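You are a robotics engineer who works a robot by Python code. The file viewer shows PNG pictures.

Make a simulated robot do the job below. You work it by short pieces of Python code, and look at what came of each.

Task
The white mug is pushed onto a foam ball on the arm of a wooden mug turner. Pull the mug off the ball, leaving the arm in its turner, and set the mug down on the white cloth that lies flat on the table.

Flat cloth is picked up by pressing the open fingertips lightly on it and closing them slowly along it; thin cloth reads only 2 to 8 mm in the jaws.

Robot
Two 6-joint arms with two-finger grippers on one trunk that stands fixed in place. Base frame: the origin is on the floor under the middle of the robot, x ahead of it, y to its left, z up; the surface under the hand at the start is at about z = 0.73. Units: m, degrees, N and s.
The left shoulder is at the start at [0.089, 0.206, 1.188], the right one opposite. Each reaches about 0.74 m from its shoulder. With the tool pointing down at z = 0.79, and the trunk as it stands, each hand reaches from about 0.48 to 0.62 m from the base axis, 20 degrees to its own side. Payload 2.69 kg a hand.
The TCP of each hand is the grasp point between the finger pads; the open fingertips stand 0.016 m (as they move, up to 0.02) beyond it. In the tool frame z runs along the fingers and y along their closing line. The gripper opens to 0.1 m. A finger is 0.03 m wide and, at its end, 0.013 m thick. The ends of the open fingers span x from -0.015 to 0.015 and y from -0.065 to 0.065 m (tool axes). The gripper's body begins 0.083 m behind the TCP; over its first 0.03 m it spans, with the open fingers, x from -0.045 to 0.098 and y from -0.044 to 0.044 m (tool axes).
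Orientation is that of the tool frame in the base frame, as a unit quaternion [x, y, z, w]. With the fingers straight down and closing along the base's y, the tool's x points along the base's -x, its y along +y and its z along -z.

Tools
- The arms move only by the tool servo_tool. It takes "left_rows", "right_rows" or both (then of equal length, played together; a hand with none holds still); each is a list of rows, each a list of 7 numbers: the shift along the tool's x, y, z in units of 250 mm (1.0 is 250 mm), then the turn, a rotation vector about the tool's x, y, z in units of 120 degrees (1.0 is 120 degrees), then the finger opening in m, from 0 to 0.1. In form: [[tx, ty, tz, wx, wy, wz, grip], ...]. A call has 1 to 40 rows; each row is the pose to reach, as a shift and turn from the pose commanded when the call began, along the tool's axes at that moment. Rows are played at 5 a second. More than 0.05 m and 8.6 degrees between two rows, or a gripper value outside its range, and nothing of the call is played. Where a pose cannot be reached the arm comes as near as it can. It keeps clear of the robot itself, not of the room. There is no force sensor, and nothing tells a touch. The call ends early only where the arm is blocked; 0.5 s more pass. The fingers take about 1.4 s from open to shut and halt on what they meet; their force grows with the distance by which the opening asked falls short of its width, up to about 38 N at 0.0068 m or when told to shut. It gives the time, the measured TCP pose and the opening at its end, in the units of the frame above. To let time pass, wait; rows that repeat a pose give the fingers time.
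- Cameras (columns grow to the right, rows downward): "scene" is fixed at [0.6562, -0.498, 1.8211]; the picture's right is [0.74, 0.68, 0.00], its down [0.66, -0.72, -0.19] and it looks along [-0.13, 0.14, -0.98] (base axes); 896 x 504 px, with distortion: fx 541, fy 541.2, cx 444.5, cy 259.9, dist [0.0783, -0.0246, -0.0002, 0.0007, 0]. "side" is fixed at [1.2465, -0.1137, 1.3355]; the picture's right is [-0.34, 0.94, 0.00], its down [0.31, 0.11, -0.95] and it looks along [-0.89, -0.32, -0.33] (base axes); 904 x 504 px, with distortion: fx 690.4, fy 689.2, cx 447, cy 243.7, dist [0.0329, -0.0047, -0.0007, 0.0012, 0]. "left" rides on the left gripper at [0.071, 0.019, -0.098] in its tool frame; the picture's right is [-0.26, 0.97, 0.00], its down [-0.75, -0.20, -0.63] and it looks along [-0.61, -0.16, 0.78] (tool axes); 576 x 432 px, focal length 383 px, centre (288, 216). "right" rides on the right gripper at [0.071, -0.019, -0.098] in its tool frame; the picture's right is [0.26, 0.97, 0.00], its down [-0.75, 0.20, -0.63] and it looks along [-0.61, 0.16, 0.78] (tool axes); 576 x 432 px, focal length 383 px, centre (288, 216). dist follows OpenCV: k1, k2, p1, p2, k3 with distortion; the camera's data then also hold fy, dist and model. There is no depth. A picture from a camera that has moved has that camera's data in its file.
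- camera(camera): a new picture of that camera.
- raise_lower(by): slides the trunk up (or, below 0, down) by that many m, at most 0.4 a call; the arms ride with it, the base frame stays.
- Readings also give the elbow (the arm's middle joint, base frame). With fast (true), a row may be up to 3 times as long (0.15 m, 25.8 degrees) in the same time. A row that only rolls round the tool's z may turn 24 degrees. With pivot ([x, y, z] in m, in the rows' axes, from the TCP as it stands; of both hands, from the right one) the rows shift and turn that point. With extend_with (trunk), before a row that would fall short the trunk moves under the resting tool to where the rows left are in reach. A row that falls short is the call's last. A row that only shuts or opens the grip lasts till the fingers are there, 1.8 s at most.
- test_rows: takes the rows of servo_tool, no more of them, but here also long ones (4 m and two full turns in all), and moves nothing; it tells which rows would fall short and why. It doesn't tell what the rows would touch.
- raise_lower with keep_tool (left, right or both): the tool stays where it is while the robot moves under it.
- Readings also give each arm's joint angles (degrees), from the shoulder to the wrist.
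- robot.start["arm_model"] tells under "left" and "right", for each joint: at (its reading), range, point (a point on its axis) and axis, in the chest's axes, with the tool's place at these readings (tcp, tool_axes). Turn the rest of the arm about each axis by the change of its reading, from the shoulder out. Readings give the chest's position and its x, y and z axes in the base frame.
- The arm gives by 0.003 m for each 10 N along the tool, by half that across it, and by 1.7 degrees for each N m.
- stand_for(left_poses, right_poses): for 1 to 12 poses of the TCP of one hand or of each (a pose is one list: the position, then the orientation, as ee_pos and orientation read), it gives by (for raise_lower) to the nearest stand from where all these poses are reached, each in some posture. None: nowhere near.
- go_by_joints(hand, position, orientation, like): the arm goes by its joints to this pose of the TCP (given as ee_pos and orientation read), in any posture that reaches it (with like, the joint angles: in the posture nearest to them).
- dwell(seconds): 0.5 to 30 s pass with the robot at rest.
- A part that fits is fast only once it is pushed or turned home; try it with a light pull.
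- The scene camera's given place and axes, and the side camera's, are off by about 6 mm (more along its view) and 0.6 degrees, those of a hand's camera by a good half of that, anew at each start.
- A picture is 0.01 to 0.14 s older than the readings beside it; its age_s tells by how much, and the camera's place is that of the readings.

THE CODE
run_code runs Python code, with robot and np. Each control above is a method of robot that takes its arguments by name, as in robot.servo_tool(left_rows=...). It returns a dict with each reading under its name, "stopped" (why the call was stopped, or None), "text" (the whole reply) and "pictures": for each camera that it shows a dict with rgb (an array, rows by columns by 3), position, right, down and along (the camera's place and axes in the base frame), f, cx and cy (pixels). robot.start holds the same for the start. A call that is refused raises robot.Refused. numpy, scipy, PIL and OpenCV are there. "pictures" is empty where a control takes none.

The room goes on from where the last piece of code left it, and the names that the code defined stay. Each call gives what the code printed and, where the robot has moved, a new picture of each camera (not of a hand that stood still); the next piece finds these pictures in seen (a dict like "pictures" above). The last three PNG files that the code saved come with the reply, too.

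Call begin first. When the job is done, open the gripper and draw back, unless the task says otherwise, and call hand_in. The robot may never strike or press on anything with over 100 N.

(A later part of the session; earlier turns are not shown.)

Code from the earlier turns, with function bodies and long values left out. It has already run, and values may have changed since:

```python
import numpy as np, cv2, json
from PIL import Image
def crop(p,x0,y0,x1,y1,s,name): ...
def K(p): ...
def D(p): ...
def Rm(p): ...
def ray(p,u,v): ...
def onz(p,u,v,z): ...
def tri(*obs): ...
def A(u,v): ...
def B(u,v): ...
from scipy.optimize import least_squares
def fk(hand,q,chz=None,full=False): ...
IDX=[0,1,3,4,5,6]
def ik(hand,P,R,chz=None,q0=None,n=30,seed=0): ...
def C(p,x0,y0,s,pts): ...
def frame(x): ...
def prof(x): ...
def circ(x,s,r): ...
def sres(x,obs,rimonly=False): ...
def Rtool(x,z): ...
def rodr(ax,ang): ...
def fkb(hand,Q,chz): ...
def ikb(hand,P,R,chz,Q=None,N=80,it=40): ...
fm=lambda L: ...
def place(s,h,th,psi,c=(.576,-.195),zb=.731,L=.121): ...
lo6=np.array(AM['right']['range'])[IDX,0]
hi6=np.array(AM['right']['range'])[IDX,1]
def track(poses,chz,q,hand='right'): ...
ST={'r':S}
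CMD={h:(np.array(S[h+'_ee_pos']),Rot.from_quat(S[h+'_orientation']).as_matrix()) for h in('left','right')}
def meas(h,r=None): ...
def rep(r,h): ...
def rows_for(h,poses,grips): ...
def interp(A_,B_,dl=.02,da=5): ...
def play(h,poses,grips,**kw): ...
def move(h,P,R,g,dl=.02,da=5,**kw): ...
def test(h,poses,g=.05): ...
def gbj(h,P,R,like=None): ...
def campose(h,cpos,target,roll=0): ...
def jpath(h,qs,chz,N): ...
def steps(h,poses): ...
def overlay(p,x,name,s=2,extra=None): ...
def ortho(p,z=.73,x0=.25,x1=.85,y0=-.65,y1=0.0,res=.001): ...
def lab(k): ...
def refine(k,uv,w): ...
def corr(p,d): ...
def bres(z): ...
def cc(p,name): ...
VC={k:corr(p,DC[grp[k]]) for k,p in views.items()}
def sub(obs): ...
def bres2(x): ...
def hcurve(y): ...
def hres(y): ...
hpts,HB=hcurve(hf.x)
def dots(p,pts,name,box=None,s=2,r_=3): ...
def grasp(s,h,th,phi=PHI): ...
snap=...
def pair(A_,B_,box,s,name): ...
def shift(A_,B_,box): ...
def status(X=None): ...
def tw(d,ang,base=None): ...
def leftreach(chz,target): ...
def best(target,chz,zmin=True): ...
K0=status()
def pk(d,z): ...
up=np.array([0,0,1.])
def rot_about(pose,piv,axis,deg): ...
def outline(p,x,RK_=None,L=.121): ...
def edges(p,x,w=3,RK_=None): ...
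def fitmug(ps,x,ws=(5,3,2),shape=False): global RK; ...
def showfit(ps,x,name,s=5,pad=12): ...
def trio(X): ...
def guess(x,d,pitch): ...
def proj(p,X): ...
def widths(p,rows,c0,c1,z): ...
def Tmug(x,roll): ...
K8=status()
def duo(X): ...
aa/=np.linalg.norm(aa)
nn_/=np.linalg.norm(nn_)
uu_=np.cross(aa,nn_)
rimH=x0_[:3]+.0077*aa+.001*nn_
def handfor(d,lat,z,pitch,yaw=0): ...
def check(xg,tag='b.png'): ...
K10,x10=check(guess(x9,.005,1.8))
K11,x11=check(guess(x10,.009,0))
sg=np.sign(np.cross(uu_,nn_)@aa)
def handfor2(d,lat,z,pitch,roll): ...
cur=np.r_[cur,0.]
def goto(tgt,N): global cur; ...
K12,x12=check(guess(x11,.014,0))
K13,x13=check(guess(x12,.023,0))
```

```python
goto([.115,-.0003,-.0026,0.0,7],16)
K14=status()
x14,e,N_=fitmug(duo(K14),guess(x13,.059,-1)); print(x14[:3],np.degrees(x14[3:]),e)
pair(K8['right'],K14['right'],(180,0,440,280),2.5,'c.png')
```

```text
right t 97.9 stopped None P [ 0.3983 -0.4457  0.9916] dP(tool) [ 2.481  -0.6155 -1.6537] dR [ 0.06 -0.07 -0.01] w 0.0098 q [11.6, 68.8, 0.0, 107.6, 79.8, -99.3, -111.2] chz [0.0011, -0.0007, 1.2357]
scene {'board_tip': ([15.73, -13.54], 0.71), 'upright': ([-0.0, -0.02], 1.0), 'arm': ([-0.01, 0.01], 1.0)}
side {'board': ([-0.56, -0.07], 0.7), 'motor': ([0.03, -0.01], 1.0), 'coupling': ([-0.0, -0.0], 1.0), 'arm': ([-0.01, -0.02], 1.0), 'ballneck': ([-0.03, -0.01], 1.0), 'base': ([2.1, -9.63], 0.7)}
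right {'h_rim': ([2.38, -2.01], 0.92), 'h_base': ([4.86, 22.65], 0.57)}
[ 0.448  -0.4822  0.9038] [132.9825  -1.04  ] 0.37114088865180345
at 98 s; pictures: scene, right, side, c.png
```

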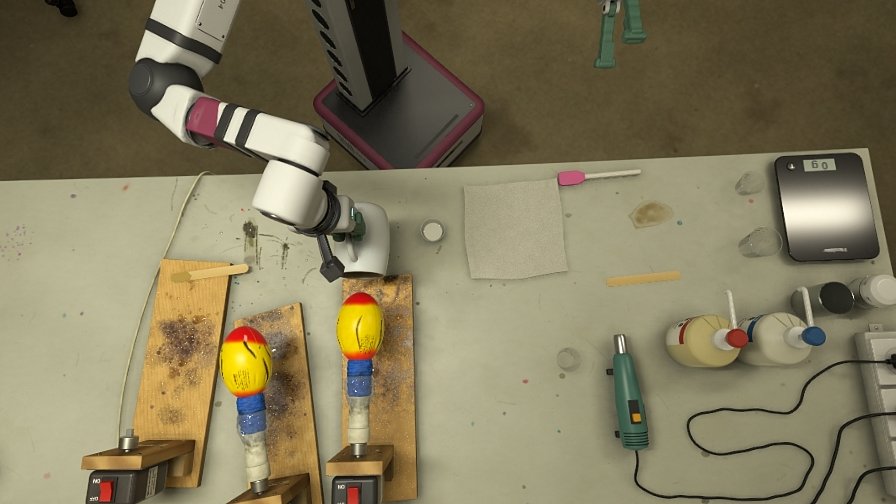

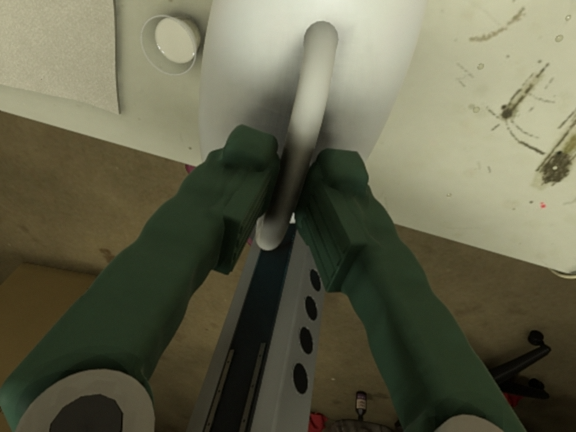

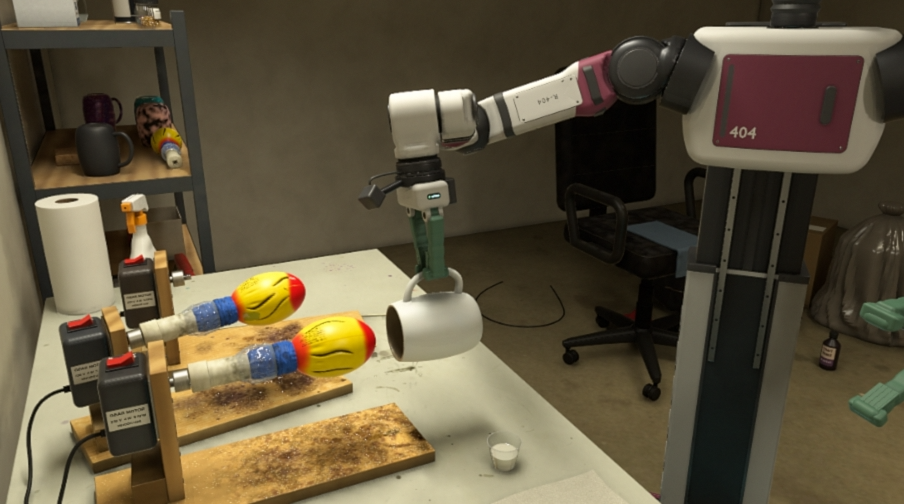

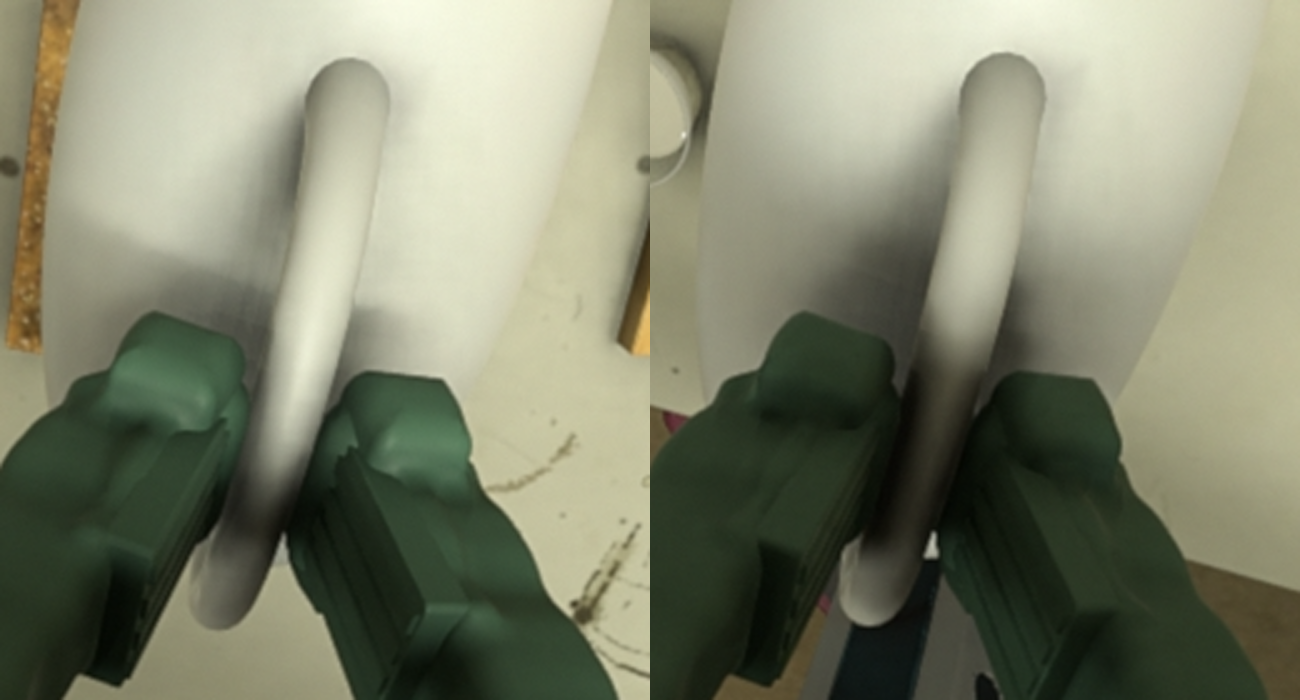

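```python
Pm_,Rm_=meas('right'); o14,a14,_,_=frame(x14)
rimT=Rm_.T@(o14-Pm_); axT=Rm_.T@a14; print('rim in tool',rimT,'axis in tool',axT)
# nominal from the grip geometry
axT=np.array([-1,0,np.tan(np.radians(3.))]); axT/=np.linalg.norm(axT); print(axT)
baseT=rimT+.121*axT; print('base in tool',baseT)
cloth=np.array([.572,-.190]); edge_n=np.array([-.705,.709])
def upright(psi,c,zb):
    d=np.array([np.cos(np.radians(psi)),np.sin(np.radians(psi)),0])
    xt=-axT; zt=np.array([0,0,1.])-xt*xt[2]; zt/=np.linalg.norm(zt)
    R=np.c_[up,np.cross(d,up),d]@np.c_[xt,np.cross(zt,xt),zt].T
    return np.array([c[0],c[1],zb])-R@baseT,R
def geom(q,chz):
    p,R,ps,axs=fkb('right',np.atleast_2d(q),chz); W=ps[:,4]; E=ps[:,3]+axs[:,3]*((W-ps[:,3])*axs[:,3]).sum(1)[:,None]
    return p,R,ps[:,2],E,W
qn=np.array(ST['r']['right_joint angles'])[IDX]
cm=cloth+.015*edge_n
for psi in [0,8,15]:
  for chz in [1.236,1.20,1.17]:
    P,R=upright(psi,cm,.736)
    for q in ikb('right',P,R,chz):
        p,R_,el,E,W=geom(q,chz); print(psi,chz,fm([q]),'E',E[0].round(3),'W',W[0].round(3),'el',el[0].round(2))
print(upright(10,cm,.736))
```

```text
rim in tool [0.0653 0.003  0.0851] axis in tool [-0.9974  0.0045  0.0719]
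[-0.9986  0.      0.0523]
base in tool [-0.0556  0.003   0.0914]
0 1.236 [[-4, -13, 64, -3, 27, 170]] E [ 0.269 -0.12   0.817] W [ 0.268 -0.176  0.807] el [ 0.08 -0.15  0.96]
0 1.17 [[-13, -15, 102, 60, -7, 106]] E [ 0.271 -0.16   0.862] W [ 0.268 -0.176  0.807] el [ 0.04 -0.14  0.89]
8 1.236 [[-4, -7, 60, -18, 30, -172]] E [ 0.263 -0.161  0.799] W [ 0.271 -0.217  0.807] el [ 0.08 -0.18  0.95]
8 1.236 [[-5, 7, 72, 155, -22, 30]] E [ 0.279 -0.266  0.835] W [ 0.271 -0.217  0.807] el [ 0.07 -0.25  0.95]
8 1.2 [[-8, -8, 72, -28, 23, -163]] E [ 0.262 -0.164  0.79 ] W [ 0.271 -0.217  0.807] el [ 0.06 -0.17  0.91]
8 1.2 [[-10, 1, 94, 104, -11, 77]] E [ 0.275 -0.23   0.862] W [ 0.271 -0.217  0.807] el [ 0.04 -0.22  0.91]
8 1.17 [[-12, -6, 103, 67, -14, 107]] E [ 0.271 -0.2    0.861] W [ 0.271 -0.217  0.807] el [ 0.04 -0.18  0.88]
8 1.17 [[-10, -9, 80, -39, 19, -152]] E [ 0.262 -0.168  0.78 ] W [ 0.271 -0.217  0.807] el [ 0.05 -0.17  0.89]
15 1.236 [[-4, 11, 74, 140, -25, 48]] E [ 0.29  -0.289  0.849] W [ 0.278 -0.252  0.807] el [ 0.08 -0.27  0.95]
15 1.236 [[-2, -2, 56, -27, 36, -160]] E [ 0.263 -0.201  0.787] W [ 0.278 -0.252  0.807] el [ 0.09 -0.2   0.95]
15 1.2 [[-9, 7, 92, 106, -17, 80]] E [ 0.283 -0.261  0.863] W [ 0.278 -0.252  0.807] el [ 0.05 -0.25  0.91]
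15 1.2 [[-6, -2, 68, -37, 29, -150]] E [ 0.263 -0.205  0.778] W [ 0.278 -0.252  0.807] el [ 0.07 -0.2   0.91]
15 1.17 [[-8, -2, 76, -46, 25, -139]] E [ 0.265 -0.211  0.77 ] W [ 0.278 -0.252  0.807] el [ 0.06 -0.2   0.88]
15 1.17 [[-11, 3, 102, 78, -18, 104]] E [ 0.277 -0.238  0.862] W [ 0.278 -0.252  0.807] el [ 0.04 -0.23  0.88]
(array([ 0.4739, -0.1918,  0.7963]), array([[ 0.0515,  0.1736,  0.9835],
       [ 0.0091, -0.9848,  0.1734],
       [ 0.9986,  0.    , -0.0523]]))
at 98 s; pictures: none, as the robot has not moved
```

```python
chz=1.2357
ballc=rimH+.03*aa
def evalpath(qs,N=16):
    qs=np.array(qs,float); t=np.linspace(0,len(qs)-1,N+1); Q=np.array([np.interp(t,np.arange(len(qs)),qs[:,j]) for j in range(6)]).T
    p,R,el,E,W=geom(Q,chz); c=p+R@(rimT+.06*axT)
    for i in range(N+1): print(fm([Q[i]])[0],'mug',c[i].round(3),'x_z %.2f y_z %.2f z_z %.2f'%tuple(R[i][2]),'ball gap %.3f'%(np.linalg.norm(c[i]-ballc)-.07-.06))
for psi,zb in [(18,.86)]:
    P,R=upright(psi,(.57,-.22),zb)
    for q in ikb('right',P,R,chz):
        print('---'); evalpath([qn,q],12)
```

```text
---
[12, 69, 108, 80, -99, -111] mug [ 0.406 -0.436  0.906] x_z -0.05 y_z -0.16 z_z -0.99 ball gap 0.014
[10, 64, 106, 68, -89, -111] mug [ 0.459 -0.453  0.891] x_z 0.09 y_z -0.28 z_z -0.96 ball gap -0.030
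[8, 59, 104, 57, -79, -112] mug [ 0.505 -0.474  0.885] x_z 0.24 y_z -0.37 z_z -0.90 ball gap -0.061
[7, 54, 102, 45, -69, -112] mug [ 0.541 -0.495  0.887] x_z 0.38 y_z -0.45 z_z -0.81 ball gap -0.070
[5, 50, 100, 34, -59, -112] mug [ 0.568 -0.512  0.896] x_z 0.51 y_z -0.50 z_z -0.70 ball gap -0.060
[4, 45, 98, 23, -48, -112] mug [ 0.587 -0.52   0.909] x_z 0.63 y_z -0.52 z_z -0.57 ball gap -0.044
[2, 40, 97, 11, -38, -112] mug [ 0.599 -0.518  0.925] x_z 0.74 y_z -0.51 z_z -0.44 ball gap -0.030
[0, 35, 95, 0, -28, -113] mug [ 0.606 -0.501  0.939] x_z 0.83 y_z -0.47 z_z -0.32 ball gap -0.014
[-1, 30, 93, -12, -18, -113] mug [ 0.608 -0.47   0.951] x_z 0.90 y_z -0.40 z_z -0.21 ball gap 0.006
[-3, 26, 91, -23, -8, -113] mug [ 0.607 -0.424  0.956] x_z 0.95 y_z -0.30 z_z -0.12 ball gap 0.035
[-5, 21, 89, -35, 2, -113] mug [ 0.601 -0.366  0.953] x_z 0.98 y_z -0.20 z_z -0.06 ball gap 0.078
[-6, 16, 87, -46, 13, -113] mug [ 0.59  -0.297  0.941] x_z 0.99 y_z -0.09 z_z -0.04 ball gap 0.133
[-8, 11, 86, -58, 23, -114] mug [ 0.57  -0.22   0.921] x_z 1.00 y_z 0.00 z_z -0.05 ball gap 0.199
---
[12, 69, 108, 80, -99, -111] mug [ 0.406 -0.436  0.906] x_z -0.05 y_z -0.16 z_z -0.99 ball gap 0.014
[10, 64, 108, 78, -93, -91] mug [ 0.426 -0.401  0.884] x_z -0.17 y_z -0.24 z_z -0.96 ball gap 0.032
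[8, 59, 108, 77, -86, -71] mug [ 0.444 -0.365  0.867] x_z -0.33 y_z -0.25 z_z -0.91 ball gap 0.059
[6, 55, 108, 75, -80, -51] mug [ 0.462 -0.33   0.856] x_z -0.50 y_z -0.15 z_z -0.85 ball gap 0.090
[4, 50, 109, 74, -73, -30] mug [ 0.479 -0.297  0.851] x_z -0.63 y_z 0.04 z_z -0.78 ball gap 0.120
[3, 45, 109, 72, -67, -10] mug [ 0.495 -0.267  0.851] x_z -0.65 y_z 0.30 z_z -0.70 ball gap 0.149
[1, 40, 109, 71, -61, 10] mug [ 0.511 -0.242  0.855] x_z -0.56 y_z 0.57 z_z -0.60 ball gap 0.173
[-1, 36, 110, 70, -54, 30] mug [ 0.527 -0.222  0.864] x_z -0.33 y_z 0.79 z_z -0.51 ball gap 0.192
[-3, 31, 110, 68, -48, 50] mug [ 0.54  -0.209  0.875] x_z -0.01 y_z 0.91 z_z -0.41 ball gap 0.205
[-5, 26, 110, 67, -41, 71] mug [ 0.552 -0.203  0.887] x_z 0.35 y_z 0.89 z_z -0.31 ball gap 0.212
[-6, 21, 111, 65, -35, 91] mug [ 0.562 -0.203  0.9  ] x_z 0.68 y_z 0.70 z_z -0.22 ball gap 0.213
[-8, 17, 111, 64, -28, 111] mug [ 0.568 -0.209  0.911] x_z 0.91 y_z 0.39 z_z -0.13 ball gap 0.209
[-10, 12, 111, 62, -22, 131] mug [ 0.57  -0.22   0.921] x_z 1.00 y_z 0.00 z_z -0.05 ball gap 0.199
at 98 s; pictures: none, as the robot has not moved
```

```python
P,R=upright(15,cm,.86); L_=ikb('right',P,R,chz); qe=[q for q in L_ if q[4]>0][0]; print(fm(L_))
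Nn=14
def pres(z):
    Q=np.vstack([qn,z.reshape(Nn-1,6),qe]); p,R,el,E,W=geom(Q,chz); c=p+R@(rimT+.06*axT)
    gap=np.linalg.norm(c-ballc,axis=1)-.13; want=np.minimum(.014+.02*np.arange(Nn+1),.07)
    return np.r_[(np.diff(Q,2,axis=0)).ravel()*.15,(np.diff(Q,axis=0)).ravel()*.03,R[:,2,1]*5,np.minimum(gap-want,0)*200,np.minimum(c[:,2]-.905,0)*150,np.minimum(Q-(lo6+8),0).ravel()*.5,np.maximum(Q-(hi6-8),0).ravel()*.5]
z0=np.linspace(qn,qe,Nn+1)[1:-1]
s=least_squares(pres,z0.ravel(),max_nfev=60); QP=np.vstack([qn,s.x.reshape(Nn-1,6),qe]); evalpath(QP,Nn)
```

```text
[[-11, 1, 90, -68, 19, -113], [-12, -3, 115, 50, -25, 130]]
[12, 69, 108, 80, -99, -111] mug [ 0.406 -0.436  0.906] x_z -0.05 y_z -0.16 z_z -0.99 ball gap 0.014
[12, 63, 118, 72, -104, -123] mug [ 0.412 -0.406  0.905] x_z 0.07 y_z -0.12 z_z -0.99 ball gap 0.034
[12, 56, 127, 63, -107, -133] mug [ 0.431 -0.373  0.911] x_z 0.21 y_z -0.09 z_z -0.97 ball gap 0.054
[12, 50, 132, 54, -107, -142] mug [ 0.461 -0.348  0.926] x_z 0.36 y_z -0.05 z_z -0.93 ball gap 0.070
[13, 44, 134, 43, -104, -149] mug [ 0.494 -0.335  0.943] x_z 0.50 y_z -0.02 z_z -0.86 ball gap 0.081
[12, 38, 133, 32, -99, -153] mug [ 0.527 -0.334  0.96 ] x_z 0.63 y_z -0.00 z_z -0.77 ball gap 0.087
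[12, 32, 131, 21, -91, -155] mug [ 0.556 -0.345  0.976] x_z 0.74 y_z 0.00 z_z -0.67 ball gap 0.087
[10, 27, 127, 10, -82, -156] mug [ 0.579 -0.365  0.989] x_z 0.83 y_z -0.00 z_z -0.56 ball gap 0.081
[9, 22, 123, -1, -71, -154] mug [ 0.593 -0.388  1.   ] x_z 0.90 y_z -0.00 z_z -0.44 ball gap 0.074
[7, 18, 118, -12, -58, -150] mug [ 0.6   -0.404  1.01 ] x_z 0.95 y_z -0.01 z_z -0.32 ball gap 0.070
[4, 14, 112, -23, -45, -145] mug [ 0.603 -0.405  1.016] x_z 0.98 y_z -0.01 z_z -0.19 ball gap 0.074
[1, 10, 107, -34, -30, -138] mug [ 0.603 -0.384  1.016] x_z 1.00 y_z -0.00 z_z -0.08 ball gap 0.089
[-3, 7, 101, -45, -14, -130] mug [ 0.601 -0.337  1.004] x_z 1.00 y_z 0.01 z_z -0.01 ball gap 0.119
[-7, 4, 95, -56, 3, -121] mug [ 0.591 -0.267  0.973] x_z 1.00 y_z 0.02 z_z 0.01 ball gap 0.167
[-11, 1, 90, -68, 19, -113] mug [ 0.561 -0.179  0.921] x_z 1.00 y_z 0.00 z_z -0.05 ball gap 0.237
at 98 s; pictures: none, as the robot has not moved
```

```python
poses,_=jpath('right',QP[:12],chz,33)
print(steps('right',poses)); t=test('right',poses,0.); print(t)
if 'would fall short' not in t:
    r=play('right',poses+poses[-1:],0.0)
    K15={c:snap(c) for c in('scene','side','left','right')}
    pair(K14['right'],K15['right'],(180,0,440,280),2.5,'c.png')
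```

```text
(np.float64(0.012974086848411252), np.float64(7.2556532189023))
every row is in reach
right t 105.5 stopped None P [ 0.5205 -0.3555  1.0183] dP(tool) [0.5123 0.235  1.0781] dR [ 0.24 -0.33 -0.05] w 0.0 q [0.9, 10.2, 0.0, 107.5, -32.6, -30.5, -139.0] chz [-0.0006, -0.0003, 1.2351]
at 106 s; pictures: scene, right, side, c.png
```

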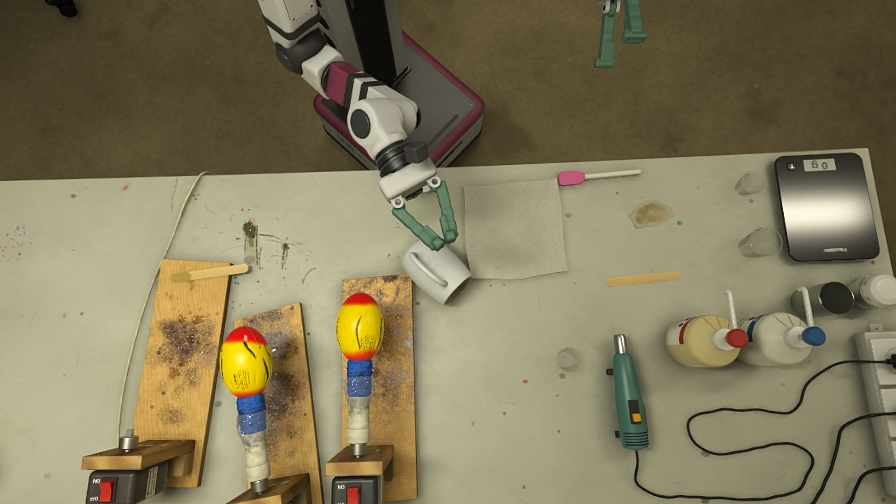

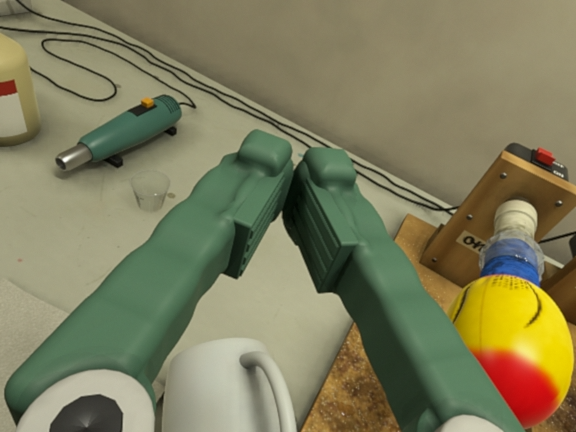

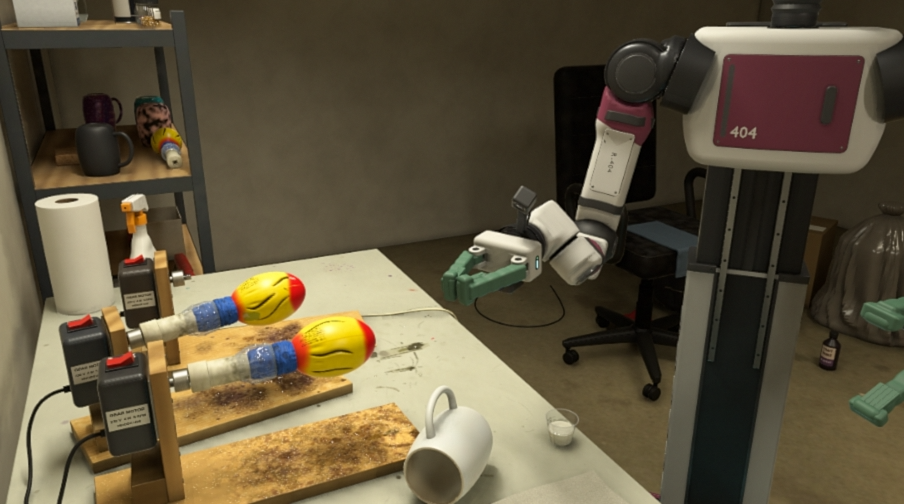

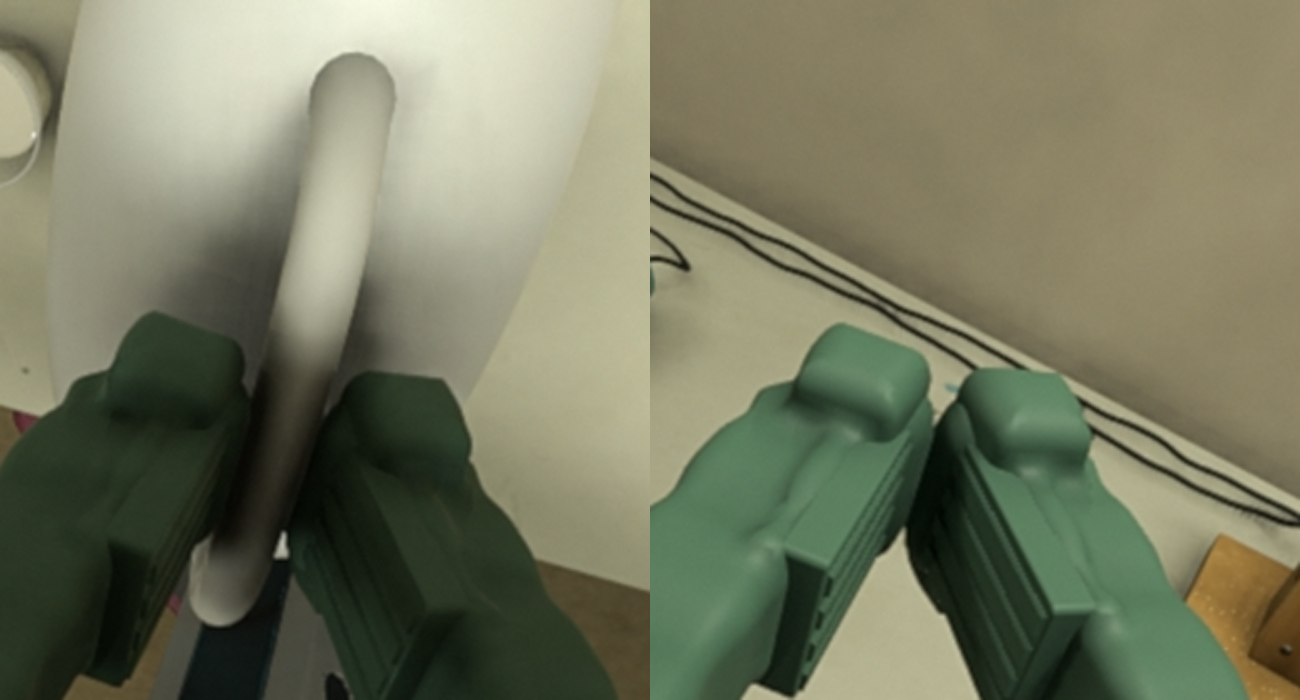

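```python
r=robot.dwell(seconds=1.0); ST['r']=r
K16={c:snap(c) for c in('scene','side','left','right')}
crop(K16['side'],380,370,640,504,5,'a.png')
crop(K16['scene'],370,170,520,320,6,'b.png')
Image.fromarray(np.ascontiguousarray(np.rot90(cv2.resize(np.asarray(K16['left']['rgb'])[40:400,60:330],None,fx=3,fy=3,interpolation=cv2.INTER_CUBIC)))).save('c.png')
```

```text
at 108 s; pictures: scene, side, a.png, b.png, c.png
```

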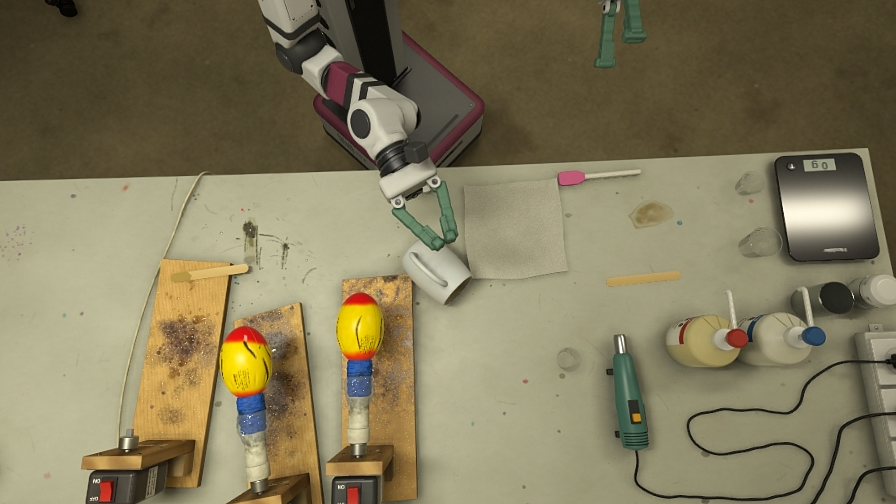

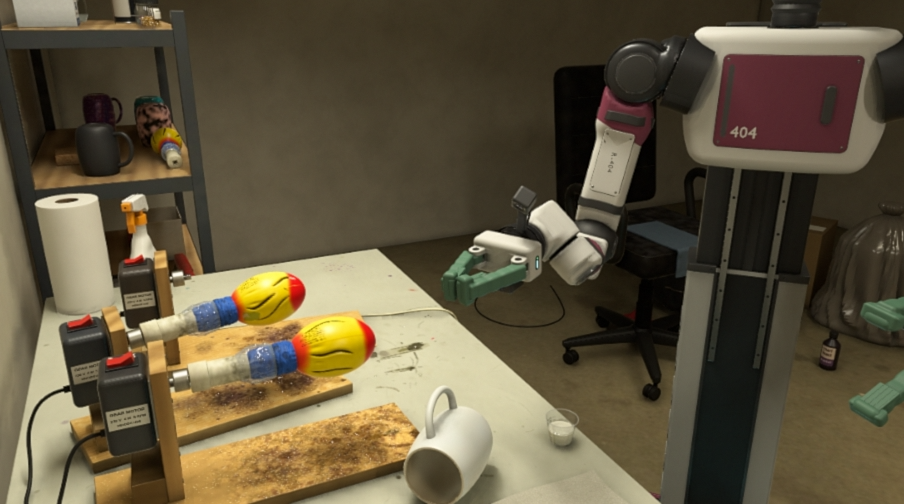

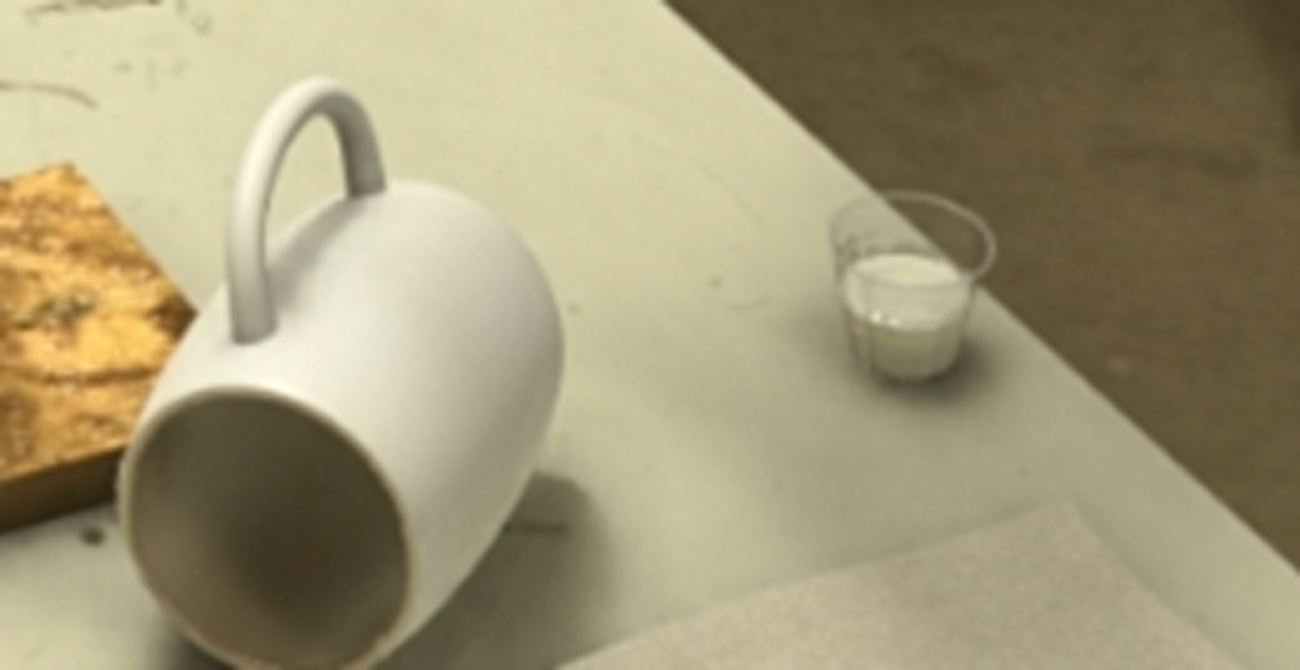

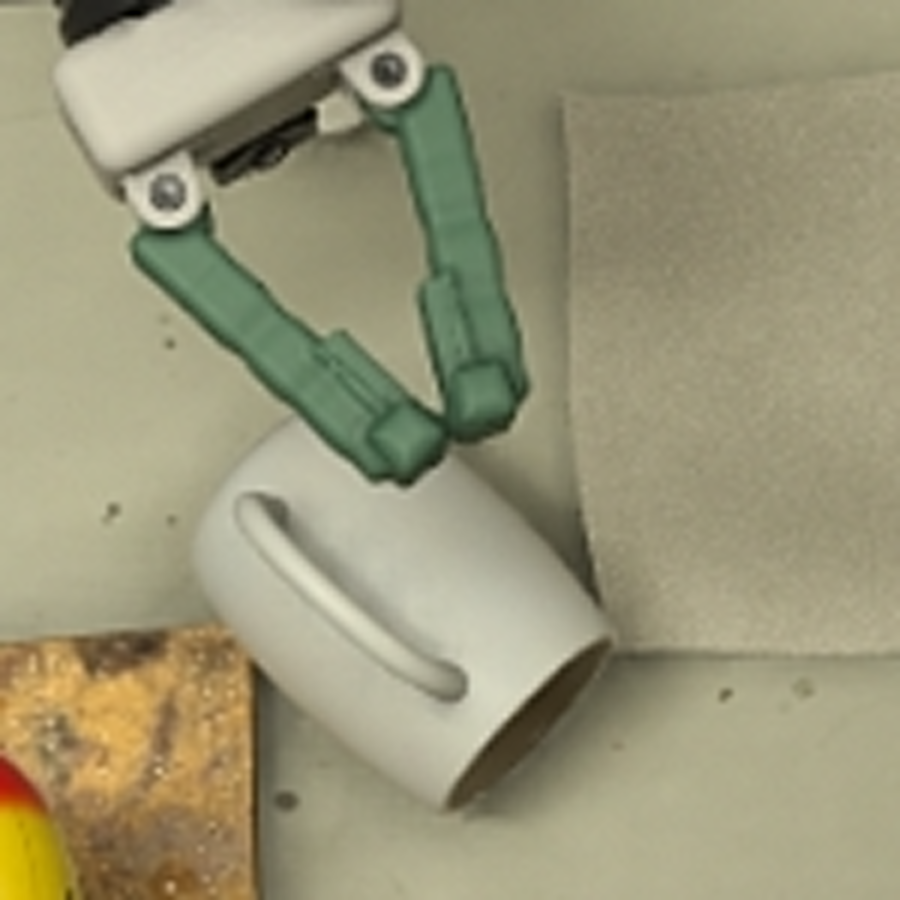

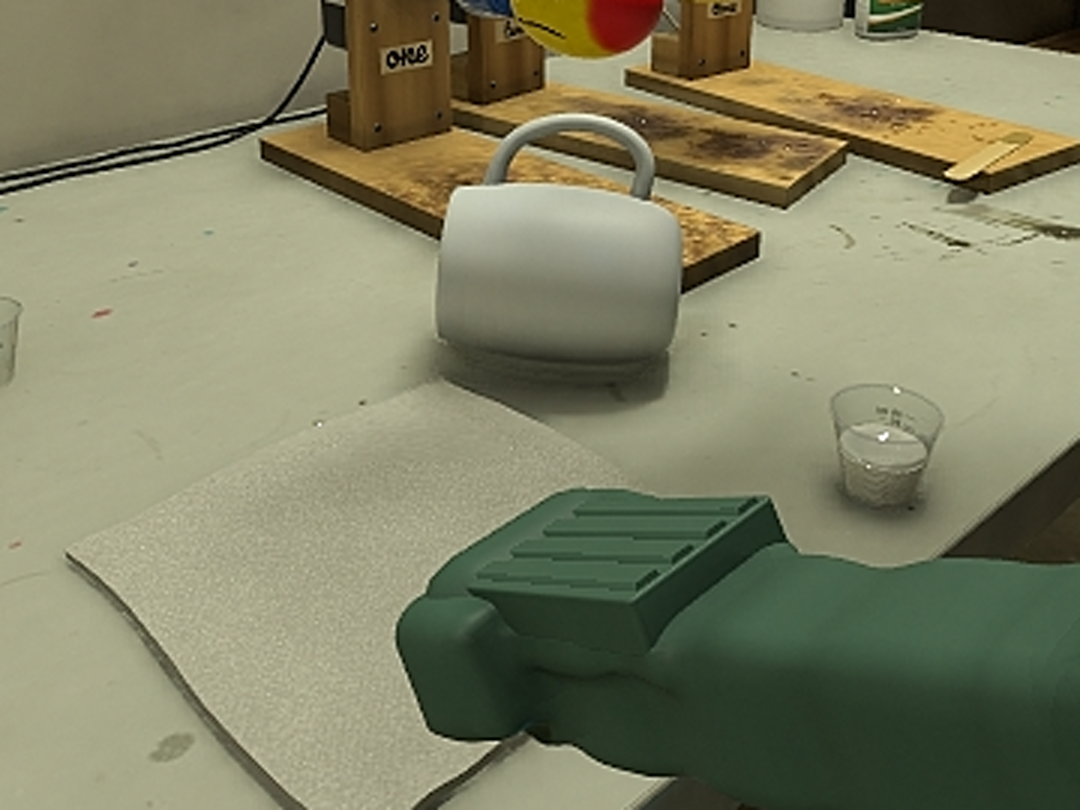

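```python
sc6,sd6,lf6=K16['scene'],K16['side'],K16['left']
def rotpt(uc,vc): # from the rotated, 3x crop to left picture pixels
    return 60+(810-1-vc+.5)/3-.5, 40+(uc+.5)/3-.5
rimc=tri(C(sc6,370,170,6,[(528,722)])[0],C(sd6,380,370,5,[(268,535)])[0]); print(rimc)
xg=np.r_[rimc[0],np.radians(178),0]
x16,e,N_=fitmug([sd6,sc6,lf6],xg,ws=(6,4,3,2)); print(x16[:3],np.degrees(x16[3:]),e,N_)
showfit([sd6,sc6,lf6],x16,'a.png')
o16,a16,n16,u16=frame(x16)
hobs=C(sc6,370,170,6,[(250,505),(290,570),(350,620),(410,665),(450,682)])+C(sd6,380,370,5,[(255,330),(248,240),(270,140),(320,92),(355,130),(366,185)])+[(lf6,*rotpt(*q)) for q in[(497,175),(520,135),(570,120),(620,128),(645,170)]]
def hpts_(x,roll):
    o_,M=Tmug(x,roll); return o_+np.outer(HB[:,0],M[:,0])+np.outer(HB[:,1],M[:,2])
def hr(y):
    pts=hpts_(x16,y[0]); out=[]
    for p,uu,vv in hobs:
        c,d=ray(p,uu,vv); w=pts-c; out.append(np.linalg.norm(w-np.outer(w@d,d),axis=1).min())
    return np.array(out)
s=least_squares(hr,[-10.],diff_step=.05); roll16=s.x[0]; print('roll',roll16,(s.fun*1000).round(1),n16)
print('cup base',tri(C(sd6,380,370,5,[(908,358)])[0],(lf6,*rotpt(882,492))),'cup rim',tri(C(sd6,380,370,5,[(912,240)])[0],(lf6,*rotpt(887,405))))
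print('cup orig',tri((VC['scene'],433,232),(VC['side'],504.7,451),(VC['V0'],251.3,228)))
```

```text
(array([ 0.5786, -0.373 ,  0.7855]), [0.0007, 0.0007])
[ 0.5789 -0.374   0.7841] [178.3437  -3.7908] 0.6190668181090279 141
roll 16.168570065785932 [0.7 1.8 0.3 0.3 1.  0.4 0.5 0.2 0.8 0.1 0.  3.7 1.6 0.4 2.8 3.1] [-0.0289 -0.9996  0.    ]
cup base (array([ 0.3685, -0.2521,  0.7286]), [0.0013, 0.0013]) cup rim (array([ 0.3701, -0.2528,  0.7707]), [0.0022, 0.0022])
cup orig (array([ 0.4577, -0.3152,  0.7542]), [0.0011, 0.0009, 0.0005])
at 108 s; pictures: a.png
```

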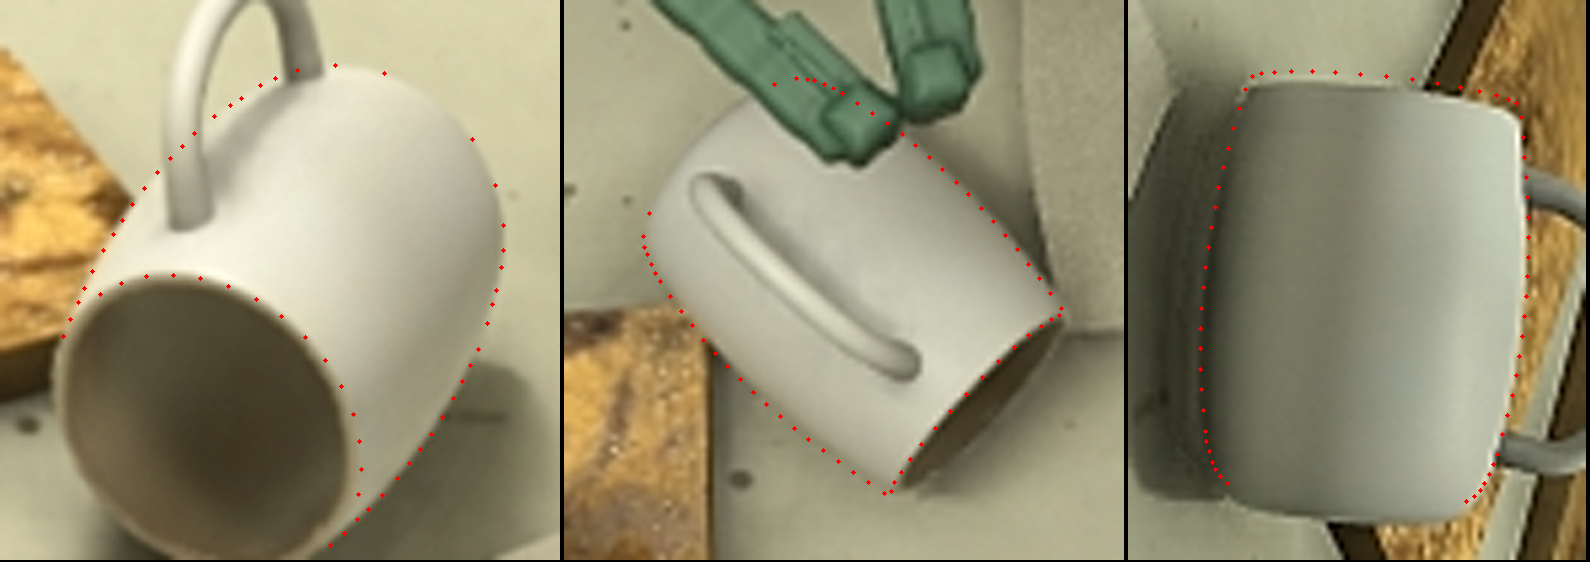

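```python
def grasp2(x,roll,s,h,th=0,dr=0):
    o_,M=Tmug(x,roll); a_,h_=M[:,0],M[:,2]; _,M2=Tmug(x,roll+dr)
    z=-(np.cos(np.radians(th))*M2[:,2]+np.sin(np.radians(th))*a_); return o_+s*a_+h*h_,Rtool(-a_,z)
for th in [0,-8]:
  for chz in [1.236,1.17,1.1,1.03,.95]:
    P,R=grasp2(x16,roll16,.045,.066,th)
    print(th,chz,'g',fm(ikb('right',P,R,chz)),'pre',fm(ikb('right',P-.07*R[:,2],R,chz)))
print(P,R)
```

```text
0 1.236 g [[46, 31, 35, 43, -86, 167], [59, 31, 7, 42, -75, 155]] pre [[47, 46, 25, -129, 89, -29]]
0 1.17 g [[46, 44, 30, -129, 90, -25]] pre [[48, 50, 36, -127, 99, -22]]
0 1.1 g [[47, 48, 40, -127, 100, -18]] pre [[53, 54, 40, -126, 108, -18]]
0 1.03 g [[53, 52, 43, -126, 109, -14]] pre []
0 0.95 g [] pre []
-8 1.236 g [] pre []
-8 1.17 g [[57, 33, 28, 40, -98, 166], [63, 33, 14, 38, -92, 161]] pre [[62, 38, 29, 41, -106, 167], [70, 37, 13, 37, -99, 161]]
-8 1.1 g [[59, 46, 21, -137, 102, -27]] pre [[82, 40, 2, 32, -102, 158]]
-8 1.03 g [[63, 50, 27, -137, 112, -23]] pre [[87, 42, 9, 32, -112, 162]]
-8 0.95 g [] pre []
[ 0.5293 -0.3909  0.8443] [[ 0.9976 -0.0094 -0.068 ]
 [ 0.0099 -0.9606  0.2778]
 [-0.0679 -0.2779 -0.9582]]
at 108 s; pictures: none, as the robot has not moved
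```

```python
def around(p,X,rad,size=420):
    uv=proj(p,X)[0]; k=rad*p['f']/np.linalg.norm(p['position']-X); M=np.array([[size/(2*k),0,size/2-uv[0]*size/(2*k)],[0,size/(2*k),size/2-uv[1]*size/(2*k)]])
    return cv2.warpAffine(np.asarray(p['rgb']),M,(size,size),flags=cv2.INTER_CUBIC)
c0=np.array([.4577,-.3152,.753]); c1=np.array([.3695,-.2525,.752])
def enh(im):
    return np.clip((im.astype(float)-im.mean())*1.8+140,0,255).astype('u1')
row1=[np.rot90(around(K0['left'],c0,.035)),around(K0['side'],c0,.035),around(K14['right'],c0,.035)]
row2=[np.rot90(around(lf6,c1,.035)),around(sd6,c1,.035),around(VC['L0'],c0,.035)]
Image.fromarray(np.vstack([np.hstack([enh(i) for i in row1]),np.hstack([enh(i) for i in row2])])).save('a.png')
row3=[np.rot90(around(VC['L1'],c0,.035)),around(K13['right'],c0,.035),around(K8['right'],c0,.035)]
Image.fromarray(np.hstack([enh(i) for i in row3])).save('b.png')
```

```text
at 108 s; pictures: a.png, b.png
```

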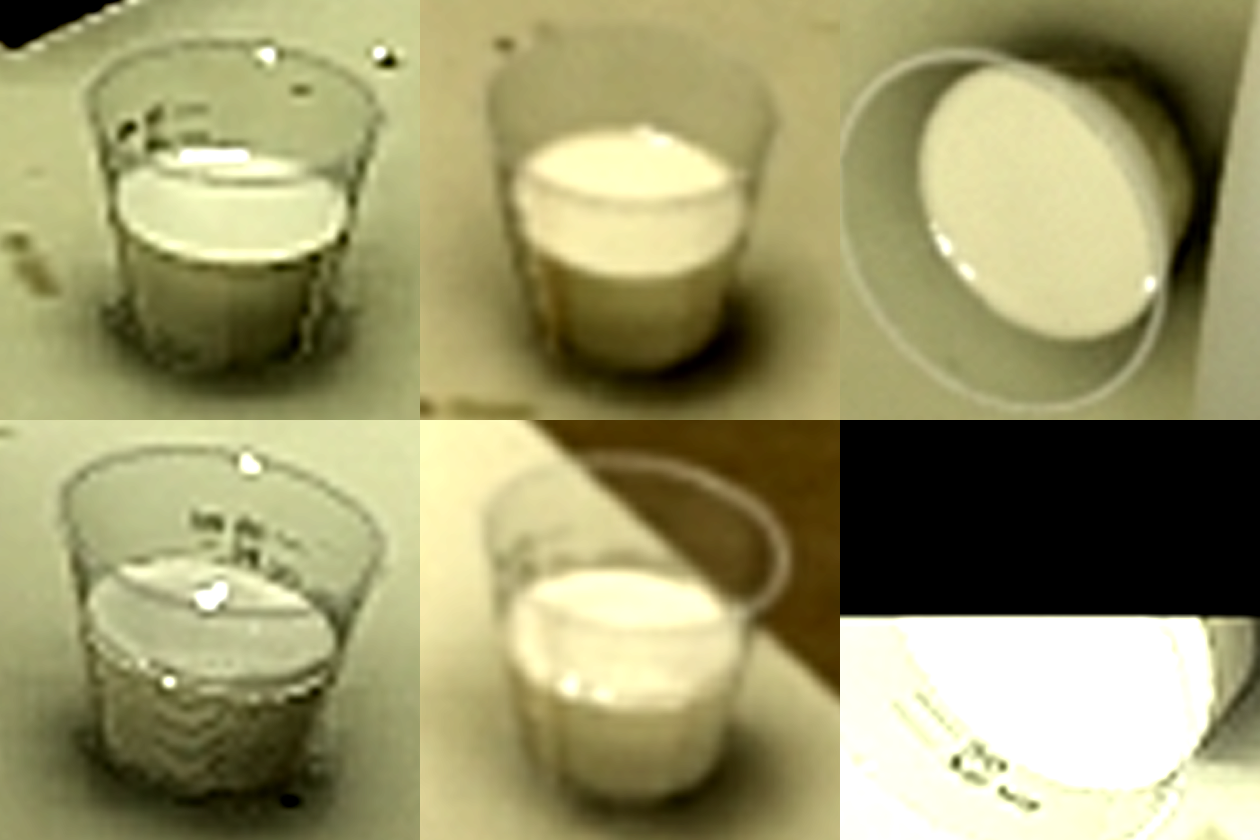

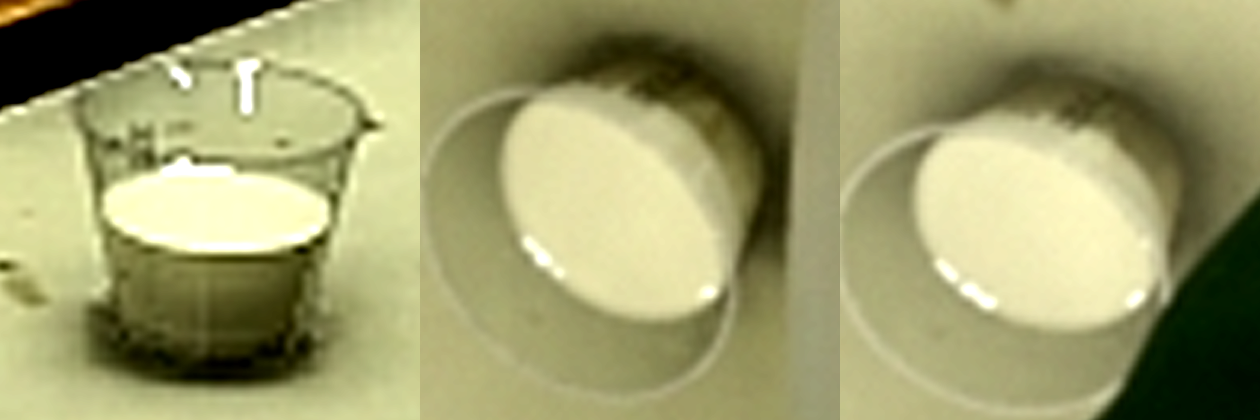

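```python
def Rdown(yaw): return Rtool([np.cos(np.radians(yaw)),np.sin(np.radians(yaw)),0],[0,0,-1])
cd=np.array([.441,-.299])
for chz in [1.236,1.17,1.12]:
  for y0 in [67,50]:
    print(chz,y0,'hover',fm(ikb('right',np.array([.3695,-.2525,.88]),Rdown(y0),chz)),'\n   pick',fm(ikb('right',np.array([.3695,-.2525,.766]),Rdown(y0),chz)),'\n   put',fm(ikb('right',np.r_[cd,.766],Rdown(y0+60),chz)))
```

```text
1.236 67 hover [] 
   pick [[7, 20, 90, -160, 96, -65], [7, -1, 95, -1, -101, 115]] 
   put [[21, 25, 66, -155, 88, -131], [20, 10, 75, 10, -95, 56]]
1.236 50 hover [] 
   pick [[7, 20, 90, -160, 96, -48], [7, -1, 95, -1, -101, 132]] 
   put [[21, 25, 66, -155, 88, -114], [20, 10, 75, 10, -95, 73]]
1.17 67 hover [] 
   pick [[9, 24, 101, -154, 109, -59]] 
   put [[22, 30, 79, -151, 101, -126], [21, 12, 90, 13, -110, 59]]
1.17 50 hover [] 
   pick [[9, 24, 101, -154, 109, -42]] 
   put [[22, 30, 79, -151, 101, -109], [21, 12, 90, 13, -110, 76]]
1.12 67 hover [] 
   pick [] 
   put [[24, 33, 85, -146, 109, -122]]
1.12 50 hover [] 
   pick [] 
   put [[24, 33, 85, -146, 109, -105]]
at 108 s; pictures: none, as the robot has not moved
```

```python
def lift(by,**kw):
    r=robot.raise_lower(by=float(by),**kw); ST['r']=r
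    for h in('left','right'):
        if kw.get('keep_tool') not in(h,'both'): CMD[h]=(CMD[h][0]+[0,0,by],CMD[h][1])
    rep(r,'right'); return r
r=play('right',[CMD['right']],.07)
r=lift(.135)
chz=r['chest position'][2]
Ph=np.array([.385,-.2525,.955]); L_=ikb('right',Ph,Rdown(67),chz); print(fm(L_))
qh=[q for q in L_ if q[4]>0][0]; qn=np.array(r['right_joint angles'])[IDX]
poses,ps=jpath('right',[qn,qh],chz,8); print(np.array([p for p,_ in poses]).round(3))
try: r=gbj('right',Ph,Rdown(67),qh)
except robot.Refused as e: print(e)
```

```text
right t 109.5 stopped None P [ 0.5209 -0.3556  1.0178] dP(tool) [0.0469 0.2148 1.5287] dR [-0.09 -0.25 -0.02] w 0.0702 q [0.9, 10.2, 0.0, 107.4, -32.6, -30.4, -138.8] chz [-0.0006, -0.0003, 1.2351]
right t 111.7 stopped None P [ 0.5198 -0.3564  1.153 ] dP(tool) [0.1844 1.3021 0.6987] dR [ 0.08 -0.17 -0.02] w 0.0702 q [0.7, 10.1, 0.0, 106.9, -33.3, -29.8, -138.2] chz [0.0001, -0.0004, 1.3721]
[[11, 23, 96, -156, 106, -61], [11, 0, 102, 0, -113, 116]]
[[ 0.528 -0.315  1.221]
 [ 0.526 -0.25   1.253]
 [ 0.517 -0.181  1.243]
 [ 0.503 -0.128  1.194]
 [ 0.483 -0.109  1.121]
 [ 0.458 -0.129  1.043]
 [ 0.425 -0.183  0.984]
 [ 0.385 -0.253  0.955]]
right t 115.2 stopped None P [ 0.3856 -0.2536  0.9549] dP(tool) [-0.7781  0.9821  0.1   ] dR [0.13 0.22 0.  ] w 0.0702 q [11.5, 23.3, 0.0, 95.5, -155.6, 106.0, -61.2] chz [-0.0, -0.0004, 1.3722]
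at 115 s; pictures: scene, right, left, side
```

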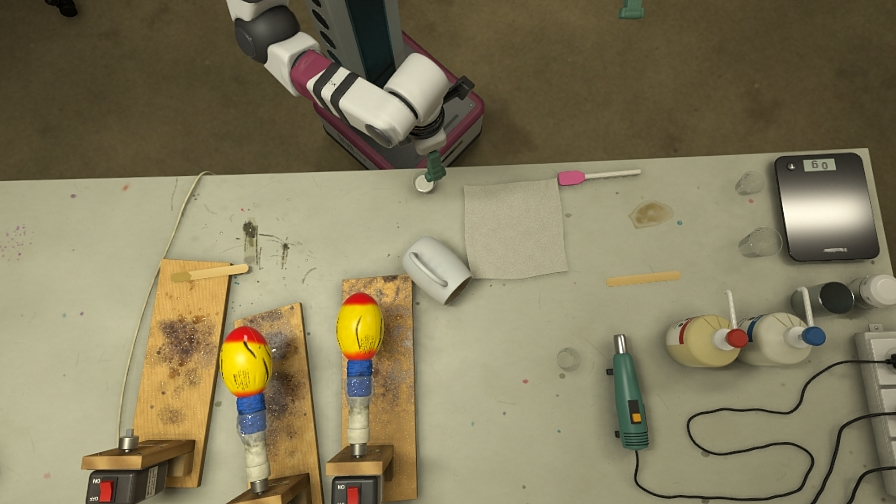

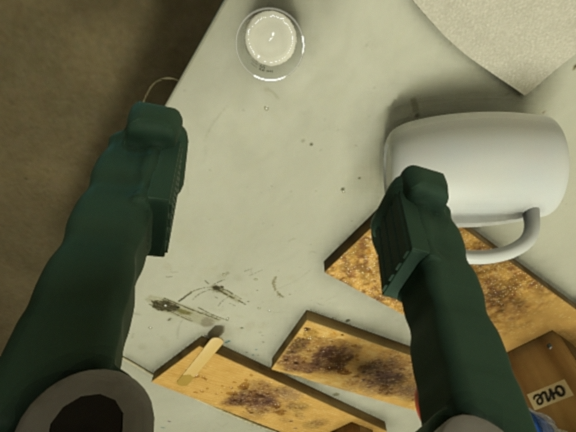

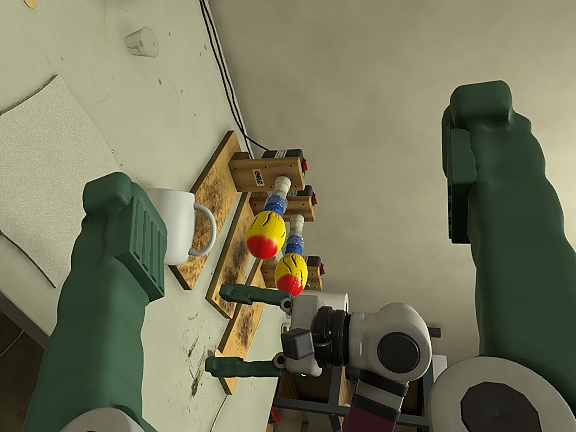

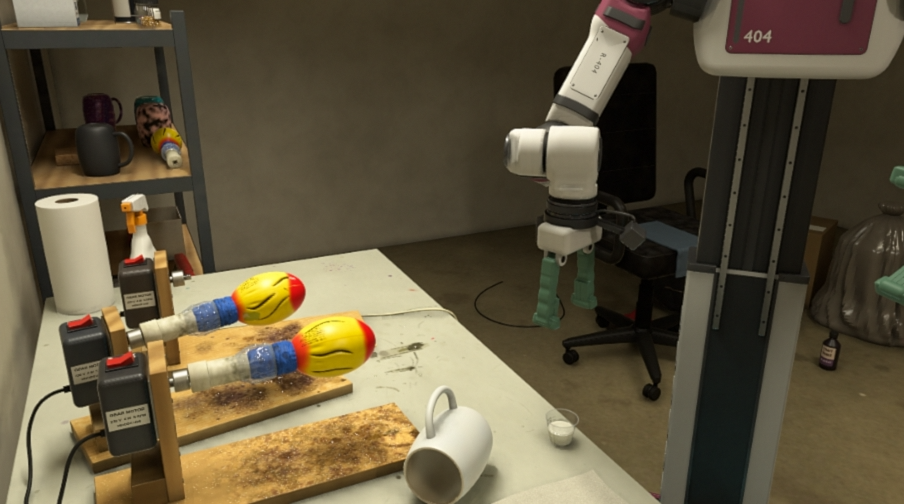

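```python
U0={c:snap(c) for c in('scene','side','right')}
r=lift(-.11)
r=move('right',[.3695,-.2525,.832],Rdown(67),.07,dl=.005)
U1={c:snap(c) for c in('scene','side','left','right')}
def ring(c,r_,N=24):
    t=np.linspace(0,2*np.pi,N,endpoint=False); return np.array(c)+r_*np.c_[np.cos(t),np.sin(t),0*t]
cupm=lambda c:np.vstack([ring([c[0],c[1],.773],.0225),ring([c[0],c[1],.754],.019)])
dots(U1['right'],cupm(c1),'a.png',(200,20,400,220),5,2)
dots(U0['right'],cupm(c1),'b.png',(220,0,320,100),8,2)
```

```text
right t 117.1 stopped None P [ 0.3852 -0.2526  0.8459] dP(tool) [-0.0139  0.2232 -0.9   ] dR [0.13 0.22 0.  ] w 0.0702 q [11.6, 23.2, 0.0, 95.7, -155.6, 106.3, -61.2] chz [-0.0003, -0.0, 1.2611]
right t 118.6 stopped None P [ 0.3708 -0.2526  0.8314] dP(tool) [0.4159 1.2357 0.6   ] dR [0.13 0.22 0.  ] w 0.0702 q [8.2, 22.5, 0.0, 97.1, -156.6, 104.3, -61.8] chz [-0.0002, -0.0001, 1.261]
at 119 s; pictures: scene, right, left, side, a.png, b.png
```

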